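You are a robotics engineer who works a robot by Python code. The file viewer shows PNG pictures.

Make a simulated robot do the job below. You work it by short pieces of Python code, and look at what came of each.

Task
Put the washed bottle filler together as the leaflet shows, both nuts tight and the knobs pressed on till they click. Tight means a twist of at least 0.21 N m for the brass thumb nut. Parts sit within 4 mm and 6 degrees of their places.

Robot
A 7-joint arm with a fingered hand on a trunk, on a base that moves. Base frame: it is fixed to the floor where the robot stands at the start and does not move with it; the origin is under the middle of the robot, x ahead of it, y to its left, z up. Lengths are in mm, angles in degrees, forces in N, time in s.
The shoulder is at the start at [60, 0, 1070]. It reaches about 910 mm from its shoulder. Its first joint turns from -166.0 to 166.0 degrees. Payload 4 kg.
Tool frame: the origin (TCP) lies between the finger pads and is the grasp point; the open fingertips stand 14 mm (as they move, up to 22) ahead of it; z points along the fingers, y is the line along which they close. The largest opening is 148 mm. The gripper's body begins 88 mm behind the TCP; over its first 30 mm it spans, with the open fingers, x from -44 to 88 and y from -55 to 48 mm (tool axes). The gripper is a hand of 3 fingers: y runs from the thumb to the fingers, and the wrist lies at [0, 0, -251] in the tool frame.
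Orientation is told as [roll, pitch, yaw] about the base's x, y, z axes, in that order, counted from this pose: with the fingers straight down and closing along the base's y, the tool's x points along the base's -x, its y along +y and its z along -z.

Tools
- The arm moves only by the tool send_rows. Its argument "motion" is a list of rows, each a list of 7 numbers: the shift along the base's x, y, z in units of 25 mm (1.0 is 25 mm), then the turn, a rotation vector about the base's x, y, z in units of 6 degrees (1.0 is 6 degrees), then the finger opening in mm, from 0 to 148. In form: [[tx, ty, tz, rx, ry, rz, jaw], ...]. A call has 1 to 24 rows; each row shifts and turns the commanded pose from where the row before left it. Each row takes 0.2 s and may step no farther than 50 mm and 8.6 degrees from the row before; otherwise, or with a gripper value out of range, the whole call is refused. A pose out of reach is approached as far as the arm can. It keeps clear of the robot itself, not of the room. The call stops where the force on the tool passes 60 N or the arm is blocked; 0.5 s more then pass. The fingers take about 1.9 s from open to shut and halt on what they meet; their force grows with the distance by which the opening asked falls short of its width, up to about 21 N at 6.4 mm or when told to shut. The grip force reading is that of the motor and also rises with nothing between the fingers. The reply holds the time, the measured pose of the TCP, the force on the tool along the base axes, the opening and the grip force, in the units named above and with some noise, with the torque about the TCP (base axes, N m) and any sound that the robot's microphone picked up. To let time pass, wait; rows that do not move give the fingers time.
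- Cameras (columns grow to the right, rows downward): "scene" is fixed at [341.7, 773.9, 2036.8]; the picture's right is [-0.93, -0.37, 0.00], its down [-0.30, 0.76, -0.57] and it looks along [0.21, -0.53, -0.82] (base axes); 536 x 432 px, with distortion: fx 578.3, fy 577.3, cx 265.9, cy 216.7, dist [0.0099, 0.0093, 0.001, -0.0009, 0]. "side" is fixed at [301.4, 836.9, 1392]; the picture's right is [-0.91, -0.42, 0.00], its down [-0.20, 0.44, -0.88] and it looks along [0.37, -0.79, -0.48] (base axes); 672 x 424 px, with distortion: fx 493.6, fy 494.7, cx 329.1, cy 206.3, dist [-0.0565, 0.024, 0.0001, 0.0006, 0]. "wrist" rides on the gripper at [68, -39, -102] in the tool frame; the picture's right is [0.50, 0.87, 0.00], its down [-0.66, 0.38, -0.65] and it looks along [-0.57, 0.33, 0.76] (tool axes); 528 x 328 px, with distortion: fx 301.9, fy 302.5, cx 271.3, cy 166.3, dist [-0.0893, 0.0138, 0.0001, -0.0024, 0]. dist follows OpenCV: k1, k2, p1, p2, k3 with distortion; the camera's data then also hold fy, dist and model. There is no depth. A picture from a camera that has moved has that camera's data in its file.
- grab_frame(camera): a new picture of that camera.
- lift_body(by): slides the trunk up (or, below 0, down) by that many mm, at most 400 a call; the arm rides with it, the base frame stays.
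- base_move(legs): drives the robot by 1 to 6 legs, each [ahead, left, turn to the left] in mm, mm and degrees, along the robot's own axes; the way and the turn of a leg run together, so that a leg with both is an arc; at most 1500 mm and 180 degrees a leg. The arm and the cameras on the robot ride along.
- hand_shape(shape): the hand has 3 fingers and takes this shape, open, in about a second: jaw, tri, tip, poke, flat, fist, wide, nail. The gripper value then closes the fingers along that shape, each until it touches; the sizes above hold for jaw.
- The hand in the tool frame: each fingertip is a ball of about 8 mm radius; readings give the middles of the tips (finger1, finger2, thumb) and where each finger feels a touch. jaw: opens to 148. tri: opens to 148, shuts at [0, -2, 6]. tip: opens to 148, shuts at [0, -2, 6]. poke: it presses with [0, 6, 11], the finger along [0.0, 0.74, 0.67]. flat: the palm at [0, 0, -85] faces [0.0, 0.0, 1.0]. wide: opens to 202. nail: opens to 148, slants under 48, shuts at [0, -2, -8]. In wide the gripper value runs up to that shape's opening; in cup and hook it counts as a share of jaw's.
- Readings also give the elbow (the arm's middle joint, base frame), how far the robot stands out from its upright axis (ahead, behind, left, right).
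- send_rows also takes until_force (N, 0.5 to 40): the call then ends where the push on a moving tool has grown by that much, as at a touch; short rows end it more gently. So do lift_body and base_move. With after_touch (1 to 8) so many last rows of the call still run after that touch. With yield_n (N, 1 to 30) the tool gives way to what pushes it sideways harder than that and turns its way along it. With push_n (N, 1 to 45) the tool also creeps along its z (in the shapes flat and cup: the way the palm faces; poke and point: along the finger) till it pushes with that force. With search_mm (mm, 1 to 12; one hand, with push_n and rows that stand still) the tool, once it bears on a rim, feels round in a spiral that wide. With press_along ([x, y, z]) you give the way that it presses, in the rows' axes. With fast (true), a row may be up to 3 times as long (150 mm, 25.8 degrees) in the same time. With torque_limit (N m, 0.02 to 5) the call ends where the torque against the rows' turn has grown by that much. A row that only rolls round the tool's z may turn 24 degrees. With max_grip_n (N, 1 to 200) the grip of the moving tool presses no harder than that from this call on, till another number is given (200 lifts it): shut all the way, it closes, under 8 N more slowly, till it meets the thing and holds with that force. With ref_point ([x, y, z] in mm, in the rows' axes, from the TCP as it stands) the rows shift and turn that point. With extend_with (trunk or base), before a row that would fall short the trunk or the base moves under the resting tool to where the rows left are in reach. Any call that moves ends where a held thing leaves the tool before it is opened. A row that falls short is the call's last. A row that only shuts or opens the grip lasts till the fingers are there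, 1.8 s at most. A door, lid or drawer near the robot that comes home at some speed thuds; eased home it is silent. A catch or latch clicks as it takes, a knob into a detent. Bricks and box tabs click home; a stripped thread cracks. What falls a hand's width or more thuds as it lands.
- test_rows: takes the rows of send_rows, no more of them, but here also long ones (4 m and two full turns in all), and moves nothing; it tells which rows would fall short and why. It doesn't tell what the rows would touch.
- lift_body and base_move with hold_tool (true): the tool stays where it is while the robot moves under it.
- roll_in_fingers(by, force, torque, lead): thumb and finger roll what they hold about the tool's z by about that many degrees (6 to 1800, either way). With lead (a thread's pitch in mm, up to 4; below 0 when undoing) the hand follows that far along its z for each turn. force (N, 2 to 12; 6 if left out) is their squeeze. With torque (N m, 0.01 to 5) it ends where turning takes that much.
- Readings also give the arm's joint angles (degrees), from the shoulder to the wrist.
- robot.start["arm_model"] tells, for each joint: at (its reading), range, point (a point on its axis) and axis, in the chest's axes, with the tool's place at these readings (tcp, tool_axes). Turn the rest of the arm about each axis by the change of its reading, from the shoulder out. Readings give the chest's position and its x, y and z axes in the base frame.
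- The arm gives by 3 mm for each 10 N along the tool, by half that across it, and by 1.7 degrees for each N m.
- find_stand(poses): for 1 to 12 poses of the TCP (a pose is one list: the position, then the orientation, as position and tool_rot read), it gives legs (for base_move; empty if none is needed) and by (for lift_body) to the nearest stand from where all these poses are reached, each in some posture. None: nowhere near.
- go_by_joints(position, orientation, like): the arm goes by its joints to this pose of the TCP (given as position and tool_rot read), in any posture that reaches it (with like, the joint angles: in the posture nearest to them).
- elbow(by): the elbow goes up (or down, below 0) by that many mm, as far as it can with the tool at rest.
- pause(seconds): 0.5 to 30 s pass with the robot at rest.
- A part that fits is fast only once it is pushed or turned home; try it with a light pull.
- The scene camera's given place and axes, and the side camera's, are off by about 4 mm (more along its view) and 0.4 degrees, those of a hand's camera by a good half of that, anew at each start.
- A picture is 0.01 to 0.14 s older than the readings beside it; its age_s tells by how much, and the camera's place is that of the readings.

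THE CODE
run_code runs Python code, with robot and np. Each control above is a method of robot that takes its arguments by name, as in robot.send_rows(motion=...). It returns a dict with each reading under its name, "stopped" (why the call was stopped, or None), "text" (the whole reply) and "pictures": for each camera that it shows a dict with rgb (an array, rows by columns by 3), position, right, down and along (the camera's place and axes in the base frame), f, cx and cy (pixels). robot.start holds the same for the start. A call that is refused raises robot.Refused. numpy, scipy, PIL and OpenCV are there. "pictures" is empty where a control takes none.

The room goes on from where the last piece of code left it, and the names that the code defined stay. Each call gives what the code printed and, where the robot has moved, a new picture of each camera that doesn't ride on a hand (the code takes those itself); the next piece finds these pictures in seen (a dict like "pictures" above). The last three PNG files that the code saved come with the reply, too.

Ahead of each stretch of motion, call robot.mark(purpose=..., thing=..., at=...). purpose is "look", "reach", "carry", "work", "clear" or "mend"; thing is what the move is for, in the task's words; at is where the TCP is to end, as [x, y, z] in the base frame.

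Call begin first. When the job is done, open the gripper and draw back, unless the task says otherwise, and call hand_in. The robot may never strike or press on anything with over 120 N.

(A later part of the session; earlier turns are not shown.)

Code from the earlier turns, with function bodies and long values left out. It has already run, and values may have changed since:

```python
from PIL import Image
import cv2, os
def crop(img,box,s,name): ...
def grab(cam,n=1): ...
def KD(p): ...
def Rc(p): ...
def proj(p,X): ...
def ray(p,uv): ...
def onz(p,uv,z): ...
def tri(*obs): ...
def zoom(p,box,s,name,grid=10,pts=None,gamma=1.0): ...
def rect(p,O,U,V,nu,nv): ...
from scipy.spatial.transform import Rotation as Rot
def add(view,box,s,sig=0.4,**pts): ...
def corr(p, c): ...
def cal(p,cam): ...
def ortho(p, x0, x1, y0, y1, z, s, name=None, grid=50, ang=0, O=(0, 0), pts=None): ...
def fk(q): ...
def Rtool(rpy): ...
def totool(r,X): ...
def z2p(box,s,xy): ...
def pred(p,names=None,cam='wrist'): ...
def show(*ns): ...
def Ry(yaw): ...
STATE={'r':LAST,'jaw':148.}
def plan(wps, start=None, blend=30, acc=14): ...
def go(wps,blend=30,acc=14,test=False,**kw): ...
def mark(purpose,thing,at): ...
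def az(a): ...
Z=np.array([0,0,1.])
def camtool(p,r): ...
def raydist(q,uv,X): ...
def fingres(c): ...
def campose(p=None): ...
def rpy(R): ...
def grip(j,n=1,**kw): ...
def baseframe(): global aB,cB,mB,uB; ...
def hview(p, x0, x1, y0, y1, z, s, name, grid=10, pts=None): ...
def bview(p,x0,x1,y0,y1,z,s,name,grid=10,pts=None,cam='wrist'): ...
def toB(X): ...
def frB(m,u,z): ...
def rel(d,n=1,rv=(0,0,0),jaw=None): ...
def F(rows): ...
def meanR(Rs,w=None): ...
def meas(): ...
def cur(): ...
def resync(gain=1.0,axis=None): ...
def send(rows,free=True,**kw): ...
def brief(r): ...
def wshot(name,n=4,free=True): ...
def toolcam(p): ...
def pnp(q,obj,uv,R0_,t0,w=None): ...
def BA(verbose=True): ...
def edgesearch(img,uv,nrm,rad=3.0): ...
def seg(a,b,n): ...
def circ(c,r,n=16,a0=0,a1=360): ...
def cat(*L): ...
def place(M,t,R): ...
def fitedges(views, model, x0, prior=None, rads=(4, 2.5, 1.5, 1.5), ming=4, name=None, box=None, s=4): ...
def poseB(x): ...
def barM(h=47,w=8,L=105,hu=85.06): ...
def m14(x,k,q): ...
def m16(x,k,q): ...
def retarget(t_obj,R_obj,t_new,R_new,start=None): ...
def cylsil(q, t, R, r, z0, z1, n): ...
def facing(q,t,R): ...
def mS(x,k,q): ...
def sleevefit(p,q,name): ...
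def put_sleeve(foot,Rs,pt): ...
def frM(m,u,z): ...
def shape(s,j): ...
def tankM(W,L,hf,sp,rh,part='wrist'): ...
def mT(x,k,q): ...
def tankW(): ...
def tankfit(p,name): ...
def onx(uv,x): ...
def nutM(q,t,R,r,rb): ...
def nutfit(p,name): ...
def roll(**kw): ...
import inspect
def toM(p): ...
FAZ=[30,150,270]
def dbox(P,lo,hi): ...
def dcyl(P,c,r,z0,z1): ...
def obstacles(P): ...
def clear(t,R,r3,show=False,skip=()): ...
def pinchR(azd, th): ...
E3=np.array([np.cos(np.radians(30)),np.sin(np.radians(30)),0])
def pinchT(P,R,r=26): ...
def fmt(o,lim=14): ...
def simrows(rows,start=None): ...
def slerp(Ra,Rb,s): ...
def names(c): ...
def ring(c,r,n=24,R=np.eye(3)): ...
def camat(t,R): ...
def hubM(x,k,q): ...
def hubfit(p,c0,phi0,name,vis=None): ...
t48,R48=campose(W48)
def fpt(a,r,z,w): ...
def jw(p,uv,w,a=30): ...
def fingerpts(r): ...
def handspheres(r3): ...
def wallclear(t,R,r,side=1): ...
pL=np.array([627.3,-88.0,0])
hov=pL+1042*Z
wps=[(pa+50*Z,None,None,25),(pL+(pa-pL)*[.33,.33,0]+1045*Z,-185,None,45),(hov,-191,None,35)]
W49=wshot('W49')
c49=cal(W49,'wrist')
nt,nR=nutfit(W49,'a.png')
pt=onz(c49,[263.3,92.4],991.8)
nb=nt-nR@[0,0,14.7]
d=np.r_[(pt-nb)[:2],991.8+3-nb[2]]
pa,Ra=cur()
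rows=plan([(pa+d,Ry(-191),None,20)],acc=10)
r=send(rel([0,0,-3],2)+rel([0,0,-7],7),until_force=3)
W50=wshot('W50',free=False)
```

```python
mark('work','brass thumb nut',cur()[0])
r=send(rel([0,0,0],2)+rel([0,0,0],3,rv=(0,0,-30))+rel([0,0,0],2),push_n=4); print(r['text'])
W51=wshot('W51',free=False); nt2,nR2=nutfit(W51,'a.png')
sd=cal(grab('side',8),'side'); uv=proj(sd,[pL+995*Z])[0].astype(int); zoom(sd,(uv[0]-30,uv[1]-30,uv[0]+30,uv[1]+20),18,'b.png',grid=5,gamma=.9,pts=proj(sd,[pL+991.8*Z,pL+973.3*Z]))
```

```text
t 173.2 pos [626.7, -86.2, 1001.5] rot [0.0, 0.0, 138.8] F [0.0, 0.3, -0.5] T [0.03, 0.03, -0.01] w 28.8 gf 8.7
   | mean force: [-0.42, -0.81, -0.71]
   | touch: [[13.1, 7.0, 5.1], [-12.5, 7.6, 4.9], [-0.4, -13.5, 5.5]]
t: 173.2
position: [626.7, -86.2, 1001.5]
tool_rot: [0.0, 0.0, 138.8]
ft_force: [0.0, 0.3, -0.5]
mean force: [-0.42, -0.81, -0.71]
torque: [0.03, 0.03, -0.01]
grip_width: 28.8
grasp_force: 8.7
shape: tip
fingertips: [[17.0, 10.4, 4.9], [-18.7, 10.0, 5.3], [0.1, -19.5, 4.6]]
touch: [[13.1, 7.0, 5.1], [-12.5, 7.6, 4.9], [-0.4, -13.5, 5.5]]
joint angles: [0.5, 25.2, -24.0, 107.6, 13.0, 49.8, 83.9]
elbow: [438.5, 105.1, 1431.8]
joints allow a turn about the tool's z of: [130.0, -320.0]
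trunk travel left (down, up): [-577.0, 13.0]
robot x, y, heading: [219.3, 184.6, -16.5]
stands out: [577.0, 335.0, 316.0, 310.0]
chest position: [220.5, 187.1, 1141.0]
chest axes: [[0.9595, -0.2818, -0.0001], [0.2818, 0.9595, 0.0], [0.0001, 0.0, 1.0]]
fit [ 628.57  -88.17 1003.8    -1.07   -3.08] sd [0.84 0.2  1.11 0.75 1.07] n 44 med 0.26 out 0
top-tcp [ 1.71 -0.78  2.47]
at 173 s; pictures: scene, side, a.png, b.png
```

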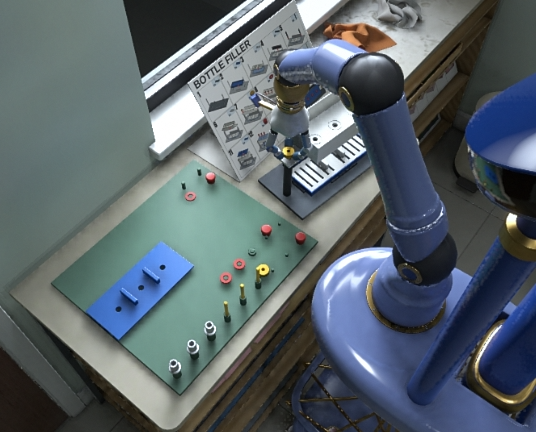

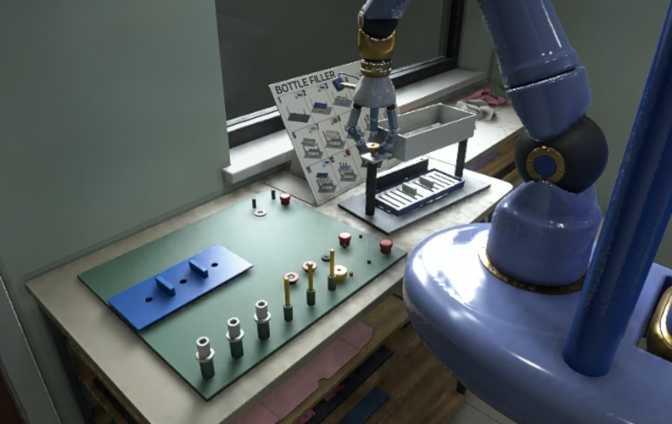

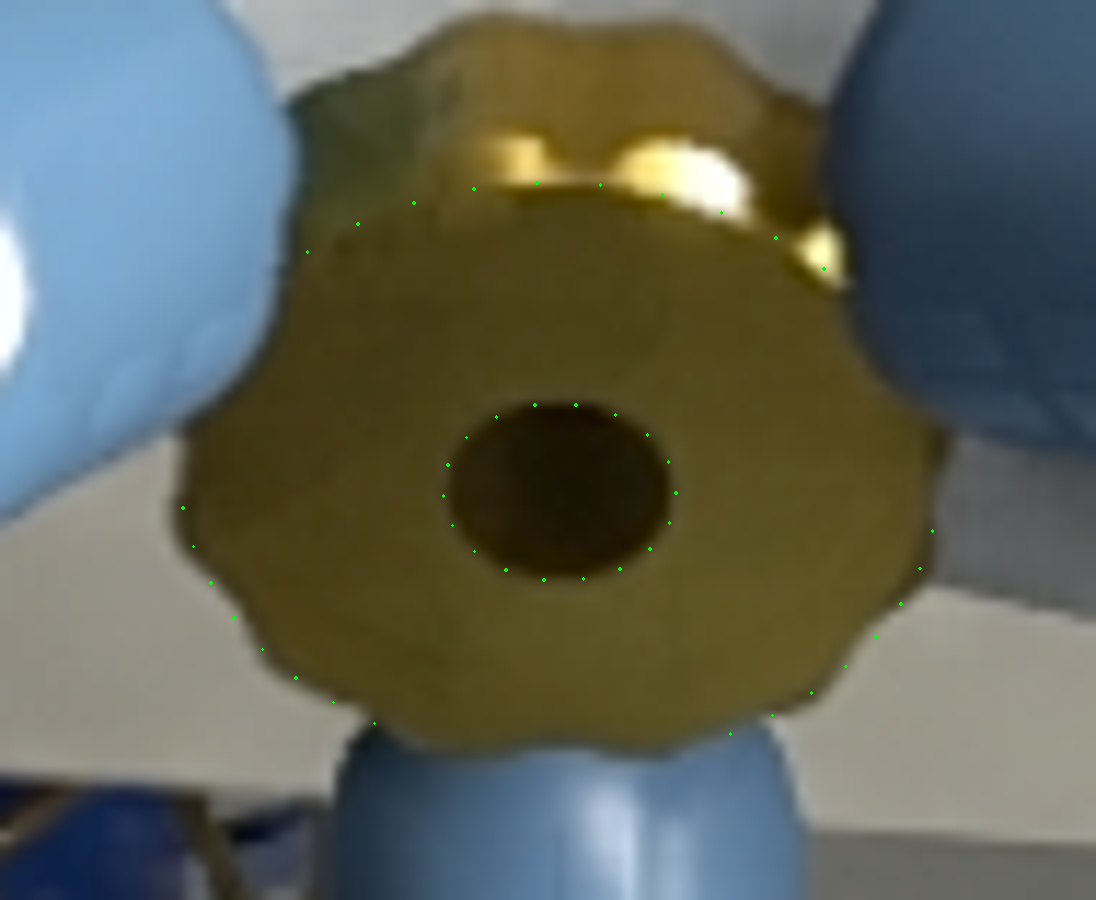

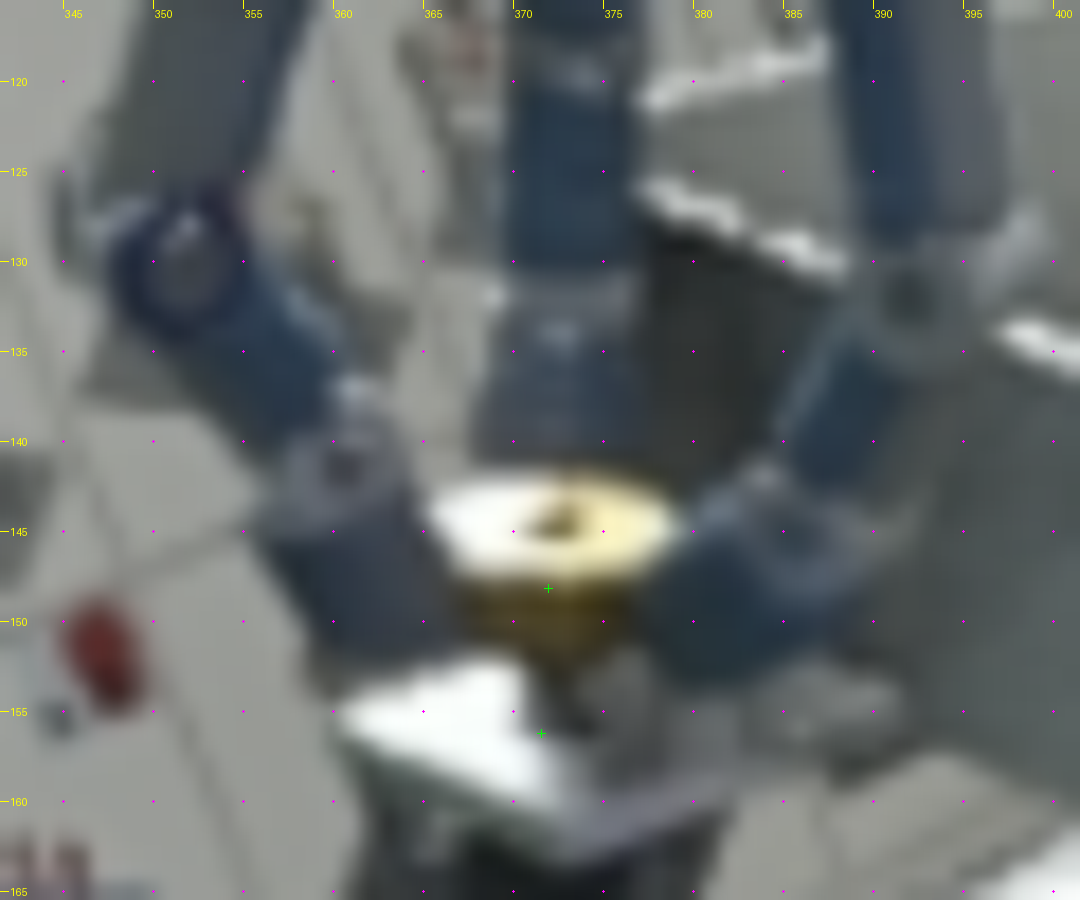

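```python
pa,Ra=cur(); print(pa,rpy(Ra))
mark('carry','brass thumb nut',[pa[0],pa[1],992])
r=send(rel([0,0,-1],2,rv=(0,0,24))+rel([0,0,-13],10),until_force=3.5); print(r['text'])
W52=wshot('W52',free=False); nt2,nR2=nutfit(W52,'a.png')
sd=cal(grab('side',8),'side'); zoom(sd,(uv[0]-30,uv[1]-30,uv[0]+30,uv[1]+20),18,'b.png',grid=5,gamma=.9,pts=proj(sd,[pL+991.8*Z,pL+973.3*Z]))
```

```text
[ 626.85874609  -87.39021003 1001.32920936] [  0.00210305   0.06106674 138.86035663]
t 175.3 pos [626.8, -87.9, 993.5] rot [-0.2, 0.2, 162.7] F [-2.9, -0.3, 2.2] T [-0.02, 0.04, -0.03] w 28.9 gf 9.1
   | touch: [[11.8, 6.4, 5.7], [-12.8, 8.1, 5.1], [0.1, -14.2, 4.8]]
   | stopped in row 8: the force on the tool changed by as much as was asked; the commanded pose now lies on the row's line, as far along as the tool got
t: 175.3
position: [626.8, -87.9, 993.5]
tool_rot: [-0.2, 0.2, 162.7]
ft_force: [-2.9, -0.3, 2.2]
torque: [-0.02, 0.04, -0.03]
grip_width: 28.9
grasp_force: 9.1
shape: tip
fingertips: [[17.0, 10.4, 4.9], [-18.7, 10.0, 5.3], [0.1, -19.5, 4.6]]
touch: [[11.8, 6.4, 5.7], [-12.8, 8.1, 5.1], [0.1, -14.2, 4.8]]
joint angles: [5.0, 25.1, -18.6, 108.0, 10.8, 48.4, 61.8]
elbow: [431.0, 97.9, 1433.0]
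joints allow a turn about the tool's z of: [150.0, -290.0]
trunk travel left (down, up): [-577.0, 13.0]
robot x, y, heading: [219.2, 184.6, -16.5]
stands out: [564.0, 335.0, 316.0, 310.0]
chest position: [220.2, 187.1, 1141.0]
chest axes: [[0.9595, -0.2819, 0.0003], [0.2819, 0.9595, 0.0001], [-0.0003, -0.0001, 1.0]]
stopped in row 8: the force on the tool changed by as much as was asked; the commanded pose now lies on the row's line, as far along as the tool got
fit [627.68 -88.99 995.72   0.38  -2.12] sd [0.76 0.16 1.   0.72 1.  ] n 43 med 0.19 out 0
top-tcp [ 0.67 -0.35  1.85]
at 175 s; pictures: scene, side, a.png, b.png
```

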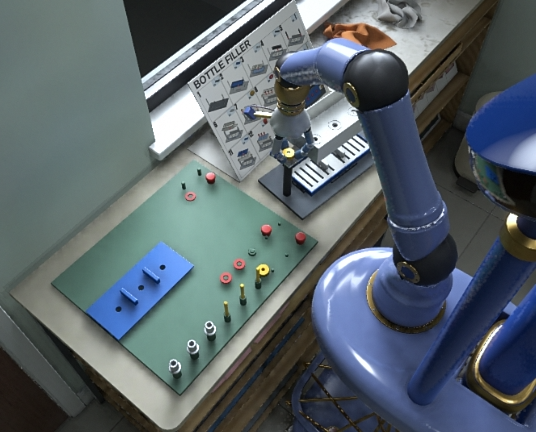

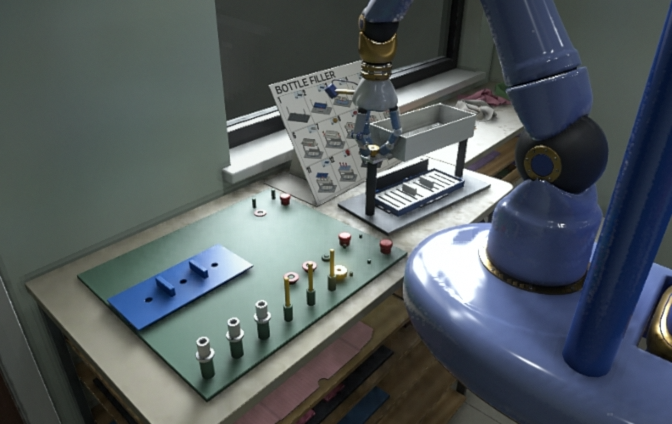

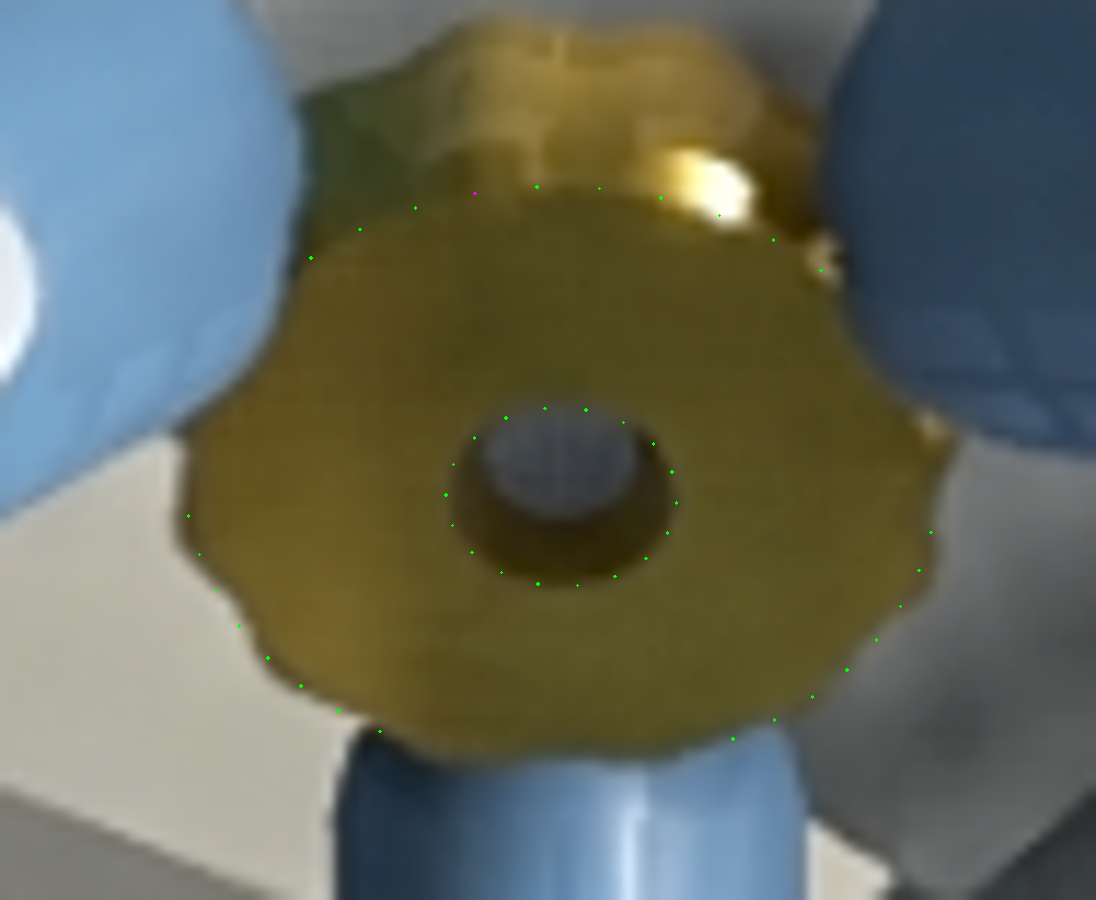

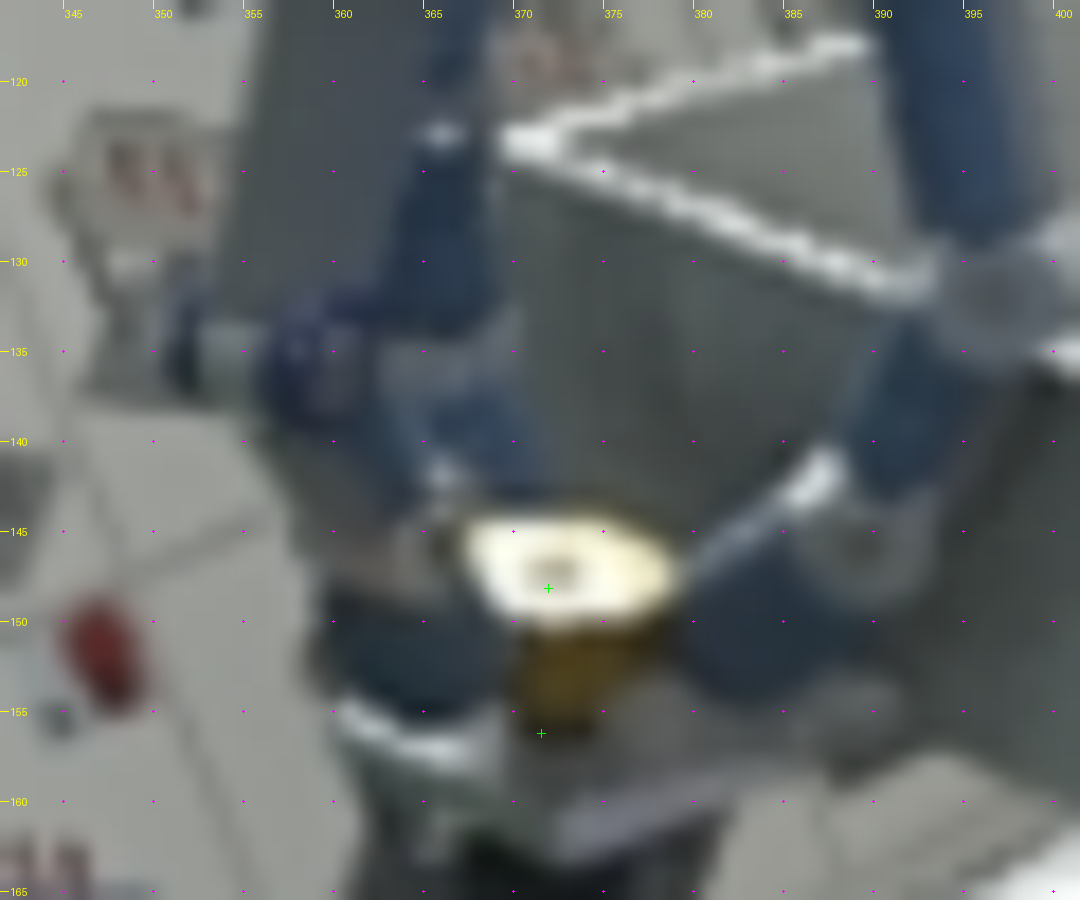

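```python
mark('work','brass thumb nut',cur()[0])
r=send(rel([-.8,0,0],1)+rel([0,0,0],1)+rel([0,0,0],3,rv=(0,0,-18))+rel([0,0,0],3),push_n=4); print(r['text'])
W53=wshot('W53',free=False); nt2,nR2=nutfit(W53,'a.png')
```

```text
t 177.1 pos [626.3, -87.8, 993.1] rot [-0.2, 0.5, 145.1] F [-1.6, -0.7, 3.7] T [-0.01, 0.01, 0.05] w 28.2 gf 9.0
   | mean force: [-1.34, -0.26, 3.4]
   | touch: [[13.0, 6.6, 5.0], [-12.4, 7.6, 4.8], [-0.2, -14.2, 4.6]]
t: 177.1
position: [626.3, -87.8, 993.1]
tool_rot: [-0.2, 0.5, 145.1]
ft_force: [-1.6, -0.7, 3.7]
mean force: [-1.34, -0.26, 3.4]
torque: [-0.01, 0.01, 0.05]
grip_width: 28.2
grasp_force: 9.0
shape: tip
fingertips: [[18.1, 10.3, 5.4], [-17.5, 11.1, 4.7], [0.1, -19.5, 4.6]]
touch: [[13.0, 6.6, 5.0], [-12.4, 7.6, 4.8], [-0.2, -14.2, 4.6]]
joint angles: [1.8, 25.4, -22.5, 108.4, 13.1, 48.3, 77.5]
elbow: [438.3, 101.9, 1431.1]
joints allow a turn about the tool's z of: [130.0, -310.0]
trunk travel left (down, up): [-577.0, 13.0]
robot x, y, heading: [219.3, 184.7, -16.5]
stands out: [574.0, 335.0, 316.0, 310.0]
chest position: [220.3, 187.3, 1141.0]
chest axes: [[0.9595, -0.2818, 0.0002], [0.2818, 0.9595, 0.0], [-0.0002, 0.0001, 1.0]]
fit [626.77 -88.66 994.42   0.04  -1.22] sd [0.63 0.07 0.82 0.69 0.93] n 44 med 0.18 out 0
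top-tcp [ 0.01 -0.75  0.74]
at 177 s; pictures: scene, side, a.png
```

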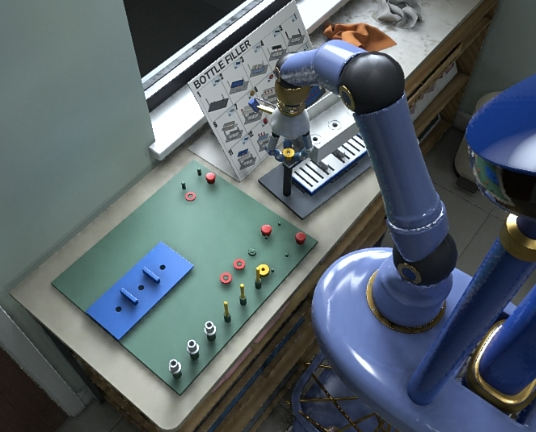

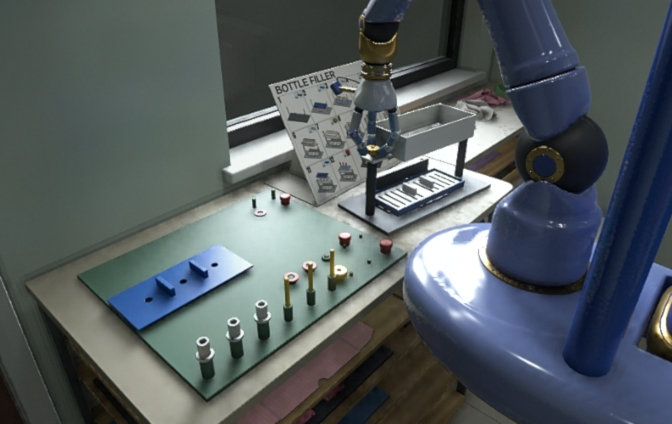

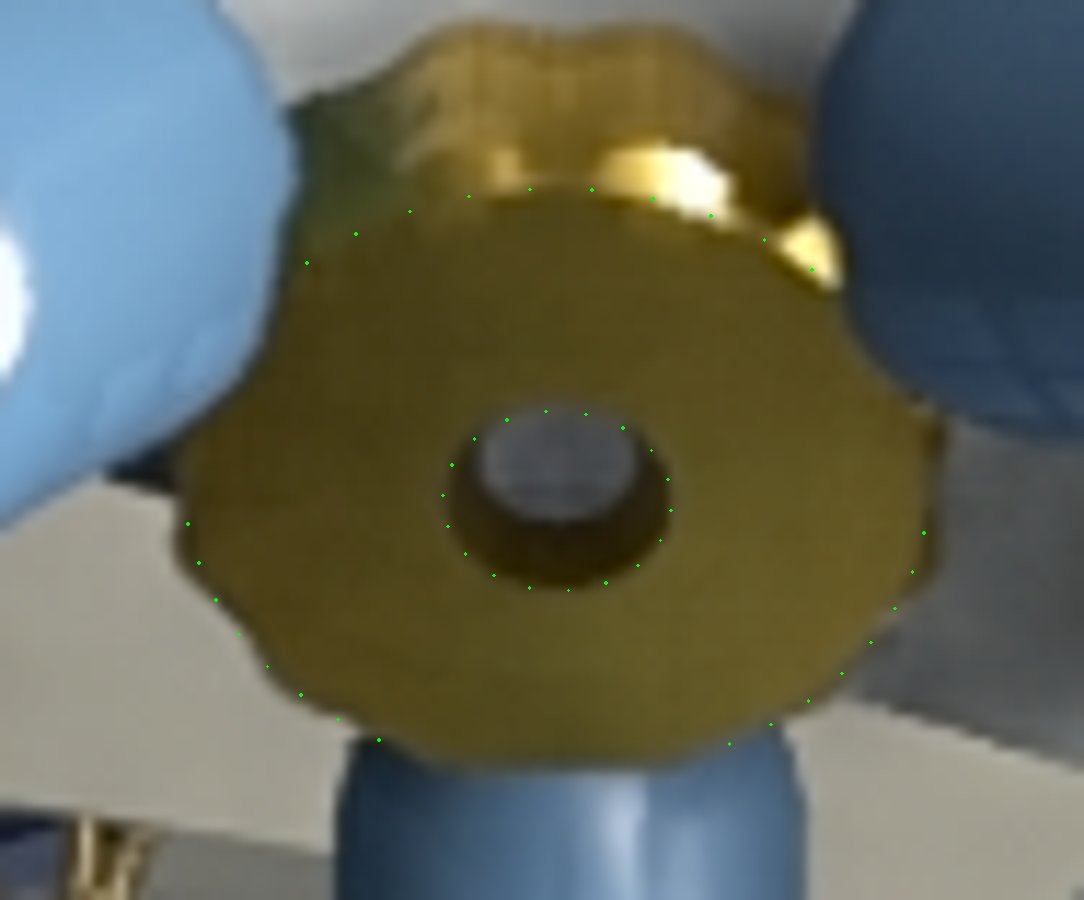

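```python
axL=np.array([625.9,-88.0,0])
def crankpose(axis,yaw,a,z,rc=10,r=24): return axis+az(a)*rc-az(30+yaw)*(r+.5)+z*Z
def crankrows(a0,deg,rc=10,step=30,jaw=32):
    n=int(round(abs(deg)/step)); A=a0+np.linspace(0,deg,n+1); return [[*((az(A[i+1])-az(A[i]))*rc/25),0,0,0,jaw] for i in range(n)]
pa,Ra=cur(); print(pa); st=crankpose(axL,-206,184,1011.5)
mark('work','brass thumb nut',st)
rows=rel(uB*1.0+Z*1,1,jaw=32)+rel([0,0,0],1,jaw=32); STATE['jaw']=32
p1=pa+uB*1+Z*1
rows+=plan([(p1+Z*17.5,-206,32,12),(st,-206,32,12)],start=(p1,Ra),blend=4,acc=10)
print([wallclear(p,R,24) for p,R,j in simrows(rows)])
send(rows)
W54=wshot('W54'); c54=cal(W54,'wrist'); zoom(c54,(195,95,335,235),7,'a.png',grid=10,gamma=.8)
r=send(rel([0,0,0],3)+crankrows(184,-360),push_n=6); print(r['text'])
W55=wshot('W55',free=False); c55=cal(W55,'wrist'); zoom(c55,(195,95,335,235),7,'b.png',grid=10,gamma=.8)
```

```text
[626.76166261 -87.91567956 993.68345531]
[1.4, 1.4, 3.1, 6.4, 9.9, 13.5, 16.5]
t 179.0 pos [641.1, -85.8, 1010.6] rot [0.0, -0.2, 153.8] F [0.0, 0.3, 0.3] T [-0.03, 0.0, -0.02] w 30.8 gf 0.1
   track err [ 0.9 -0.1 -1.2] [ 0.02 -0.17 -0.23]
t 182.5 pos [641.7, -87.2, 1005.1] rot [0.3, -0.1, 153.9] F [2.9, 0.4, 5.3] T [-0.03, 0.11, 0.04] w 31.6 gf 0.0
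   | touch: [-, [-13.7, 11.1, 13.3], -]
t: 182.5
position: [641.7, -87.2, 1005.1]
tool_rot: [0.3, -0.1, 153.9]
ft_force: [2.9, 0.4, 5.3]
torque: [-0.03, 0.11, 0.04]
grip_width: 31.6
grasp_force: 0.0
shape: tip
fingertips: [[20.0, 12.5, 5.8], [-15.1, 14.8, 4.8], [0.6, -23.9, 6.2]]
touch: [-, [-13.7, 11.1, 13.3], -]
joint angles: [1.9, 25.9, -20.9, 104.8, 11.1, 51.5, 71.9]
elbow: [443.0, 101.1, 1430.7]
joints allow a turn about the tool's z of: [140.0, -300.0]
trunk travel left (down, up): [-577.0, 13.0]
robot x, y, heading: [219.3, 184.6, -16.5]
stands out: [583.0, 335.0, 317.0, 310.0]
chest position: [220.5, 187.2, 1141.1]
chest axes: [[0.9595, -0.2818, 0.0], [0.2818, 0.9595, -0.0001], [0.0, 0.0001, 1.0]]
at 182 s; pictures: scene, side, a.png, b.png
```

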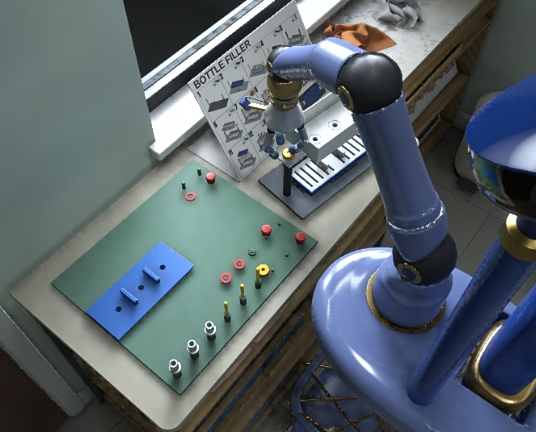

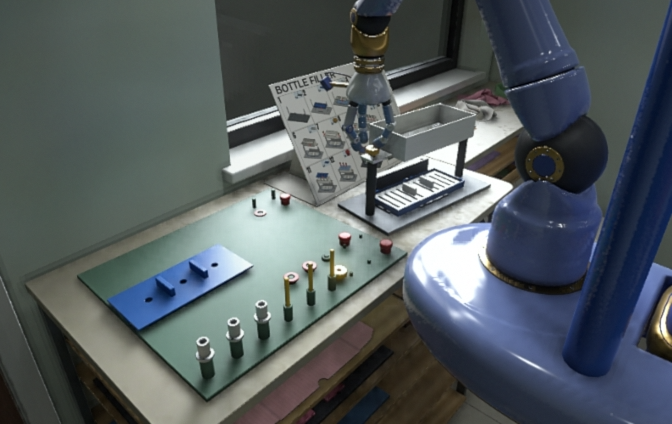

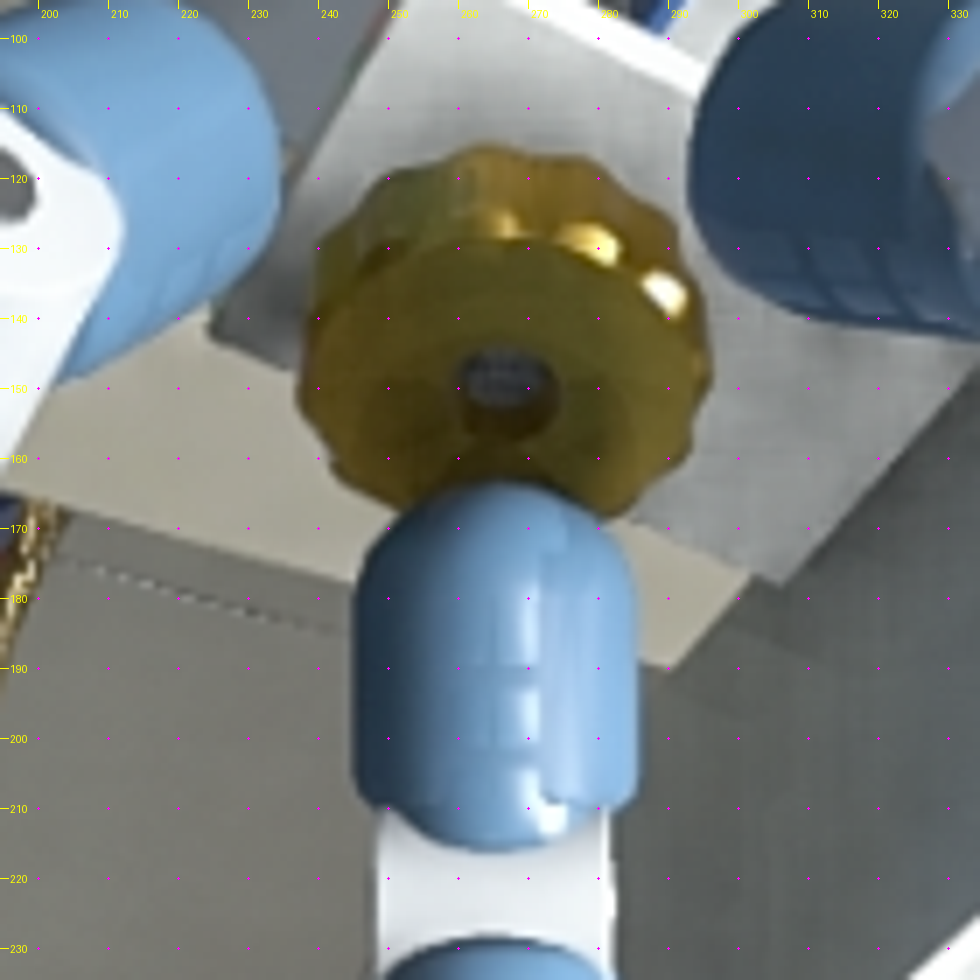

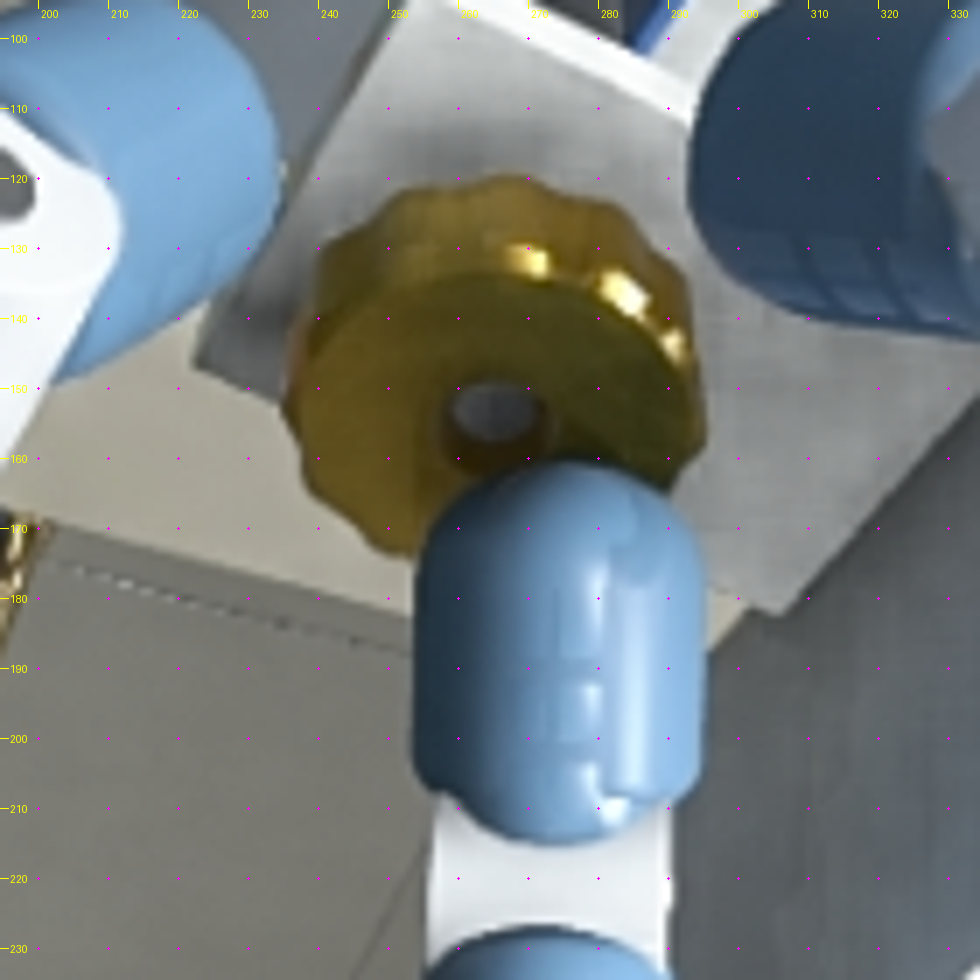

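```python
def sheet(ims,name):
    im=Image.new('RGB',(sum(i.width for i in ims),max(i.height for i in ims))); o=0
    for i in ims: im.paste(i,(o,0)); o+=i.width
    im.save(name)
def ez(p,c,w=13,s=20,g=.6,gain=1.0):
    im=np.clip(p['rgbf']*gain,0,255).astype(np.uint8); return zoom(im,(int(c[0]-w),int(c[1]-w),int(c[0]+w),int(c[1]+w)),s,None,grid=5,gamma=g)
sheet([ez(W53,(264,148),gain=2),ez(W54,(267,151),gain=2),ez(W55,(266,156),gain=2)],'a.png')
for p in (c54,c55):
    print(proj(p,[axL+991.8*Z,axL+992.8*Z]))
```

```text
[[264.11093861 149.32517025]
 [264.0855641  150.51405476]]
[[263.20744451 155.70177022]
 [263.18325949 156.9530705 ]]
at 182 s; pictures: a.png
```

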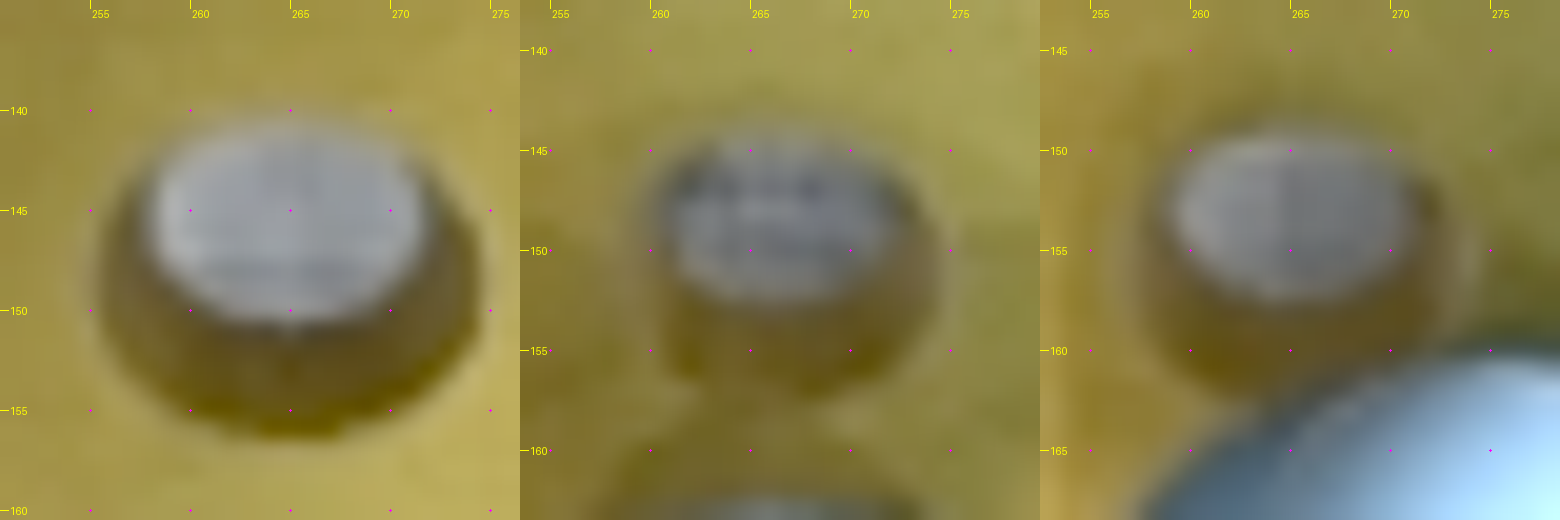

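```python
r=send(crankrows(184,-20,step=10)+rel([0,0,0],2),push_n=7); print(r['text'])
W56=wshot('W56',free=False); c56=cal(W56,'wrist')
def topv(p,c,z,name=None,w=22,s=14):
    q=cal(p,'wrist'); g=np.arange(-w,w,1/s); X,Y=np.meshgrid(g,-g); P=np.c_[c[0]+X.ravel(),c[1]+Y.ravel(),np.full(X.size,z)]
    uv=proj(q,P).astype(np.float32).reshape(*X.shape,2); im=cv2.remap(p['rgbf'].astype(np.float32),uv[...,0],uv[...,1],cv2.INTER_CUBIC)
    return Image.fromarray((255*(np.clip(im,0,255)/255)**.7).astype(np.uint8))
ims=[]
for p,uvb in ((W54,(266.5,151)),(W55,(265.3,156))):
    ims.append(topv(p,onz(cal(p,'wrist'),uvb,993.8),993.8,w=19))
ims.append(topv(W56,onz(c55,(265.3,156),993.8),993.8,w=19)); sheet(ims,'a.png')
```

```text
t 183.8 pos [643.7, -85.1, 1006.1] rot [0.6, -0.1, 154.0] F [6.1, -5.0, 7.6] T [-0.11, 0.06, 0.11] w 31.2 gf 0.2
   | mean force: [5.06, -4.22, 8.09]
   | touch: [-, [-16.2, 11.5, 13.8], -]
t: 183.8
position: [643.7, -85.1, 1006.1]
tool_rot: [0.6, -0.1, 154.0]
ft_force: [6.1, -5.0, 7.6]
mean force: [5.06, -4.22, 8.09]
torque: [-0.11, 0.06, 0.11]
grip_width: 31.2
grasp_force: 0.2
shape: tip
fingertips: [[20.0, 12.5, 5.8], [-15.9, 15.6, 4.4], [0.6, -23.9, 6.2]]
touch: [-, [-16.2, 11.5, 13.8], -]
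joint angles: [1.5, 25.7, -21.0, 104.8, 10.8, 51.5, 72.3]
elbow: [442.5, 102.4, 1430.6]
joints allow a turn about the tool's z of: [140.0, -300.0]
trunk travel left (down, up): [-577.0, 13.0]
robot x, y, heading: [219.3, 184.6, -16.5]
stands out: [584.0, 335.0, 316.0, 310.0]
chest position: [220.8, 186.9, 1141.0]
chest axes: [[0.9595, -0.2818, -0.0003], [0.2818, 0.9595, 0.0001], [0.0003, -0.0002, 1.0]]
at 184 s; pictures: scene, side, a.png
```

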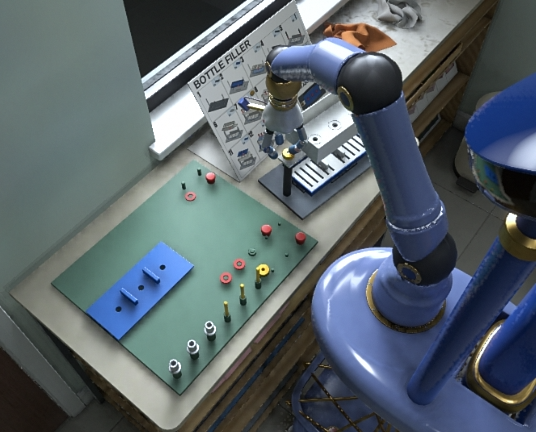

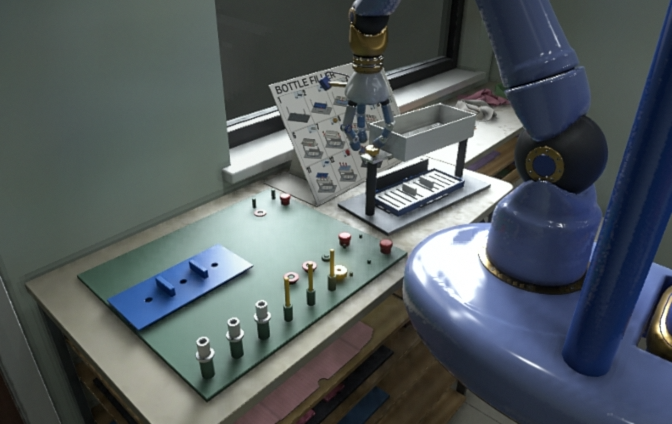

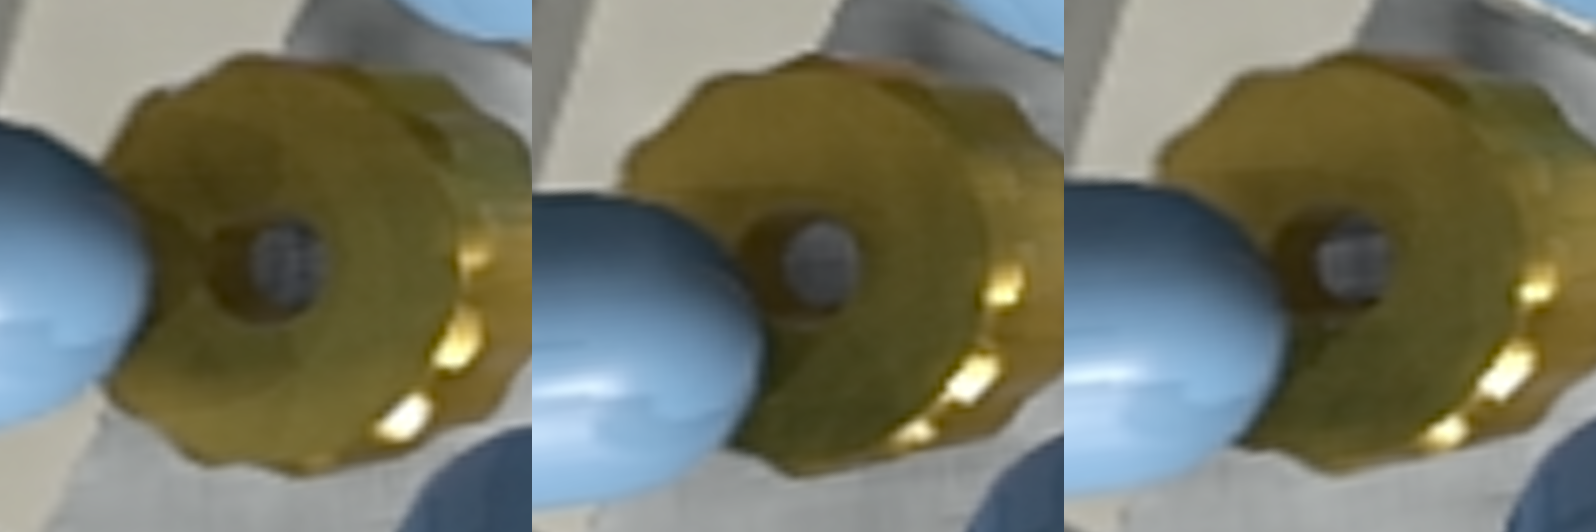

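```python
def toBB(P): P=np.asarray(P,float)-[cB[0],cB[1],0]; return np.stack([P@mB,P@uB,P[...,2]],-1)
print('ear corners',toBB(onz(c49,[[266.3,38.5],[221.8,85.2],[324,95]],973.3)))
for p,uvp in ((W49,[263.3,92.4]),(W53,[264.9,145.3]),(W54,[266.4,148.3]),(W55,[265.3,153.2])): print(onz(cal(p,'wrist'),uvp,991.8))
print('wall top',toBB(onz(c49,[[372,64.5],[400,104],[290,190],[338,152]],1023)))
def stclear(t,R,r3,side=1):
    S,L=handspheres(r3); B=toBB(t+S[:,:3]@R.T)*[1,side,1]
    return [round(float((dbox(B,*bx)-S[:,3]).min()),1) for bx in (((-55.2,116,960),(54.2,119.7,1023)),((-21,119,968),(20,180,973.3)))]
def RzD(a): return Rot.from_rotvec(Z*np.radians(a)).as_matrix()
PC=-E3*11.7+np.array([0,0,5.8])
def spose(A,zb,th,lam,away=63.9): R=RzD(th)@pinchR(away,-lam); return np.array([A[0],A[1],zb])-R@PC,R
for lam in (12,16,20):
  for zb in (989.5,985.5):
    print(lam,zb,[(th,stclear(*spose(pL,zb,th,lam),[18,23.7,23.7]),stclear(*spose(pL,zb,th,lam),[27.5]*3)) for th in (0,28,32,36)])
```

```text
ear corners [[ 19.09443683 176.76992213 973.3       ]
 [-21.06125355 176.20851009 973.3       ]
 [ 20.14810488 125.6688189  973.3       ]]
[628.09262236 -87.63743675 991.8       ]
[626.89585602 -88.6930072  991.8       ]
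[626.64576643 -89.1496617  991.8       ]
[627.58630158 -88.96999134 991.8       ]
wall top [[  55.39405062  147.83103989 1023.        ]
 [  54.48938589  121.73562094 1023.        ]
 [ -21.6049867   116.59581236 1023.        ]
 [  15.61820223  119.46670093 1023.        ]]
12 989.5 [(0, [26.1, 5.9], [24.7, 7.9]), (28, [7.6, 2.2], [5.8, 6.7]), (32, [5.3, 1.2], [3.5, 6.5]), (36, [3.2, 0.5], [1.3, 6.2])]
12 985.5 [(0, [26.1, 2.5], [24.7, 4.0]), (28, [7.0, 0.7], [5.3, 2.8]), (32, [4.7, -0.0], [2.9, 2.6]), (36, [2.5, -0.7], [0.6, 2.5])]
16 989.5 [(0, [27.3, 4.1], [26.0, 8.1]), (28, [9.8, 0.8], [8.0, 6.7]), (32, [7.5, -0.3], [5.6, 5.6]), (36, [5.2, -1.5], [3.3, 4.3])]
16 985.5 [(0, [27.3, 1.9], [26.0, 4.5]), (28, [9.5, -1.0], [7.7, 2.8]), (32, [7.0, -1.8], [5.2, 2.6]), (36, [4.7, -2.6], [2.8, 2.6])]
20 989.5 [(0, [28.6, 2.4], [27.3, 8.2]), (28, [12.0, -0.3], [10.1, 5.3]), (32, [9.6, -1.4], [7.6, 4.1]), (36, [7.2, -2.6], [5.2, 2.7])]
20 985.5 [(0, [28.6, 0.6], [27.3, 5.0]), (28, [11.8, -2.5], [10.1, 2.9]), (32, [9.3, -3.4], [7.5, 2.8]), (36, [6.9, -4.3], [5.0, 2.4])]
at 184 s; pictures: none, as the robot has not moved
```

```python
src=inspect.getsource(plan).replace('def plan(wps,start=None,blend=30,acc=14)','def plan(wps,start=None,blend=30,acc=14,rs=8.2)').replace('da*48/8.2','da*48/rs'); exec(src); PLANSRC=src
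def stclear(t,R,r3,side=1,A=None,top=None):
    S,L=handspheres(r3); P=t+S[:,:3]@R.T; B=toBB(P)*[1,side,1]
    o=[round(float((dbox(B,*bx)-S[:,3]).min()),1) for bx in (((-55.2,116,960),(54.2,119.7,1023)),((-21,119,968),(20,176.6,973.3)))]
    if A is not None: o.append(round(float((dcyl(P,A,15,top-10,top)-S[:,3]).min()),1))
    return o
AL=np.array([626.9,-88.8,0]); LAM=12; ZB=989.0
ts,Rs_=spose(AL,ZB,33,LAM); pa,Ra=cur(); STATE['jaw']=39
via=AL+az(70)*22+1017*Z
wps=[(pa+9*Z+uB*4,None,None,20),(via,-135,None,30),(ts+20*Z+uB*3,Rs_,None,30),(ts,Rs_,None,14)]
rows=plan(wps,blend=[5,5,8],rs=18); print(len(rows))
for p,R,j in simrows(rows): print(p.round(0),rpy(R).round(0),stclear(p,R,[27.5]*3,1,AL,993.8))
print(robot.test_rows(motion=rows)['text'])
```

```text
13
[ 644.  -81. 1015.] [  1.  -0. 156.] [21.8, 26.5, 6.0]
[ 643.  -79. 1016.] [  0.  -0. 166.] [17.0, 27.3, 6.8]
[ 641.  -77. 1016.] [   0.   -0. -179.] [11.5, 27.7, 7.2]
[ 639.  -73. 1017.] [   0.   -0. -162.] [8.1, 27.9, 7.4]
[ 636.  -70. 1017.] [   0.   -0. -145.] [7.9, 27.9, 7.4]
[ 634.  -70. 1016.] [   0.   -1. -128.] [9.9, 27.8, 7.3]
[ 632.  -70. 1016.] [  -0.   -4. -111.] [15.2, 28.2, 7.7]
[ 631.  -71. 1015.] [ -1.  -6. -95.] [22.9, 27.9, 8.1]
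[ 629.  -72. 1014.] [ -3.  -8. -78.] [21.4, 26.8, 9.0]
[ 628.  -73. 1012.] [ -4. -10. -64.] [13.4, 25.8, 9.2]
[ 628.  -73. 1012.] [ -6. -10. -54.] [9.4, 23.6, 8.0]
[ 626.  -75. 1003.] [ -6. -10. -53.] [5.1, 15.4, 2.4]
[625. -76. 992.] [ -6. -10. -53.] [1.9, 6.0, 1.4]
every row is in reach
fingertips at the last pose, as now bent (base frame): [[621.0, -52.0, 978.0], [646.0, -77.0, 985.0], [604.0, -88.0, 986.0]]
at 184 s; pictures: scene, side
```

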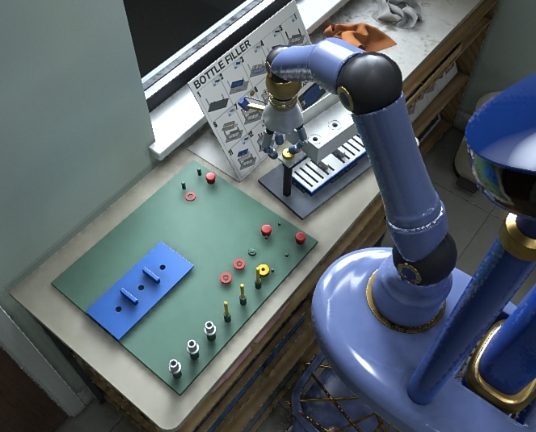

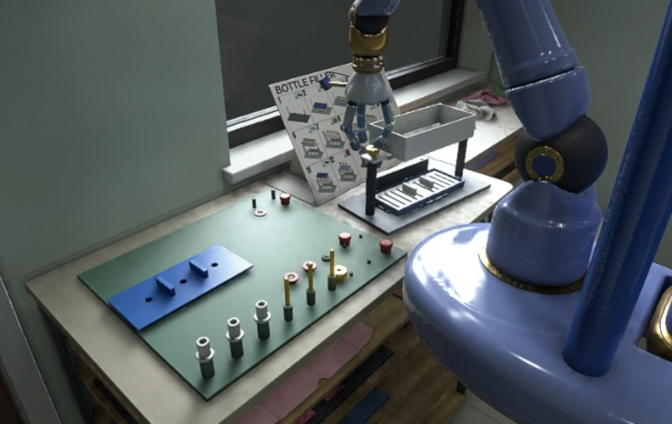

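```python
ts,Rs_=spose(AL,ZB,31,LAM)
wps=[(pa+11*Z+uB*4,None,None,20),(via+2*Z,-135,None,30),(ts+22*Z+uB*2,Rs_,None,30)]
rows=plan(wps,blend=[5,5],rs=18); mark('reach','brass thumb nut',ts)
r=send(rows,fast=True); resync(.6)
W57=wshot('W57'); c57=cal(W57,'wrist'); zoom(c57,(165,45,335,215),6,'a.png',grid=10,gamma=.8,pts=proj(c57,[AL+991.8*Z]))
print(r['fingertips'],r['joint angles'])
```

```text
t 186.7 pos [623.9, -72.4, 1011.2] rot [-6.3, -10.5, -54.4] F [0.0, 0.2, 0.0] T [-0.01, 0.0, -0.03] w 39.8 gf 0.1
   track err [-3.2  2.1 -2.4] [-0.22 -0.14  0.1 ]
[[23.4, 13.5, 5.8], [-24.1, 13.4, 6.5], [-0.1, -27.1, 5.7]] [15.8, 16.9, 3.8, 116.9, -17.5, 40.8, -50.8]
at 187 s; pictures: scene, side, a.png
```

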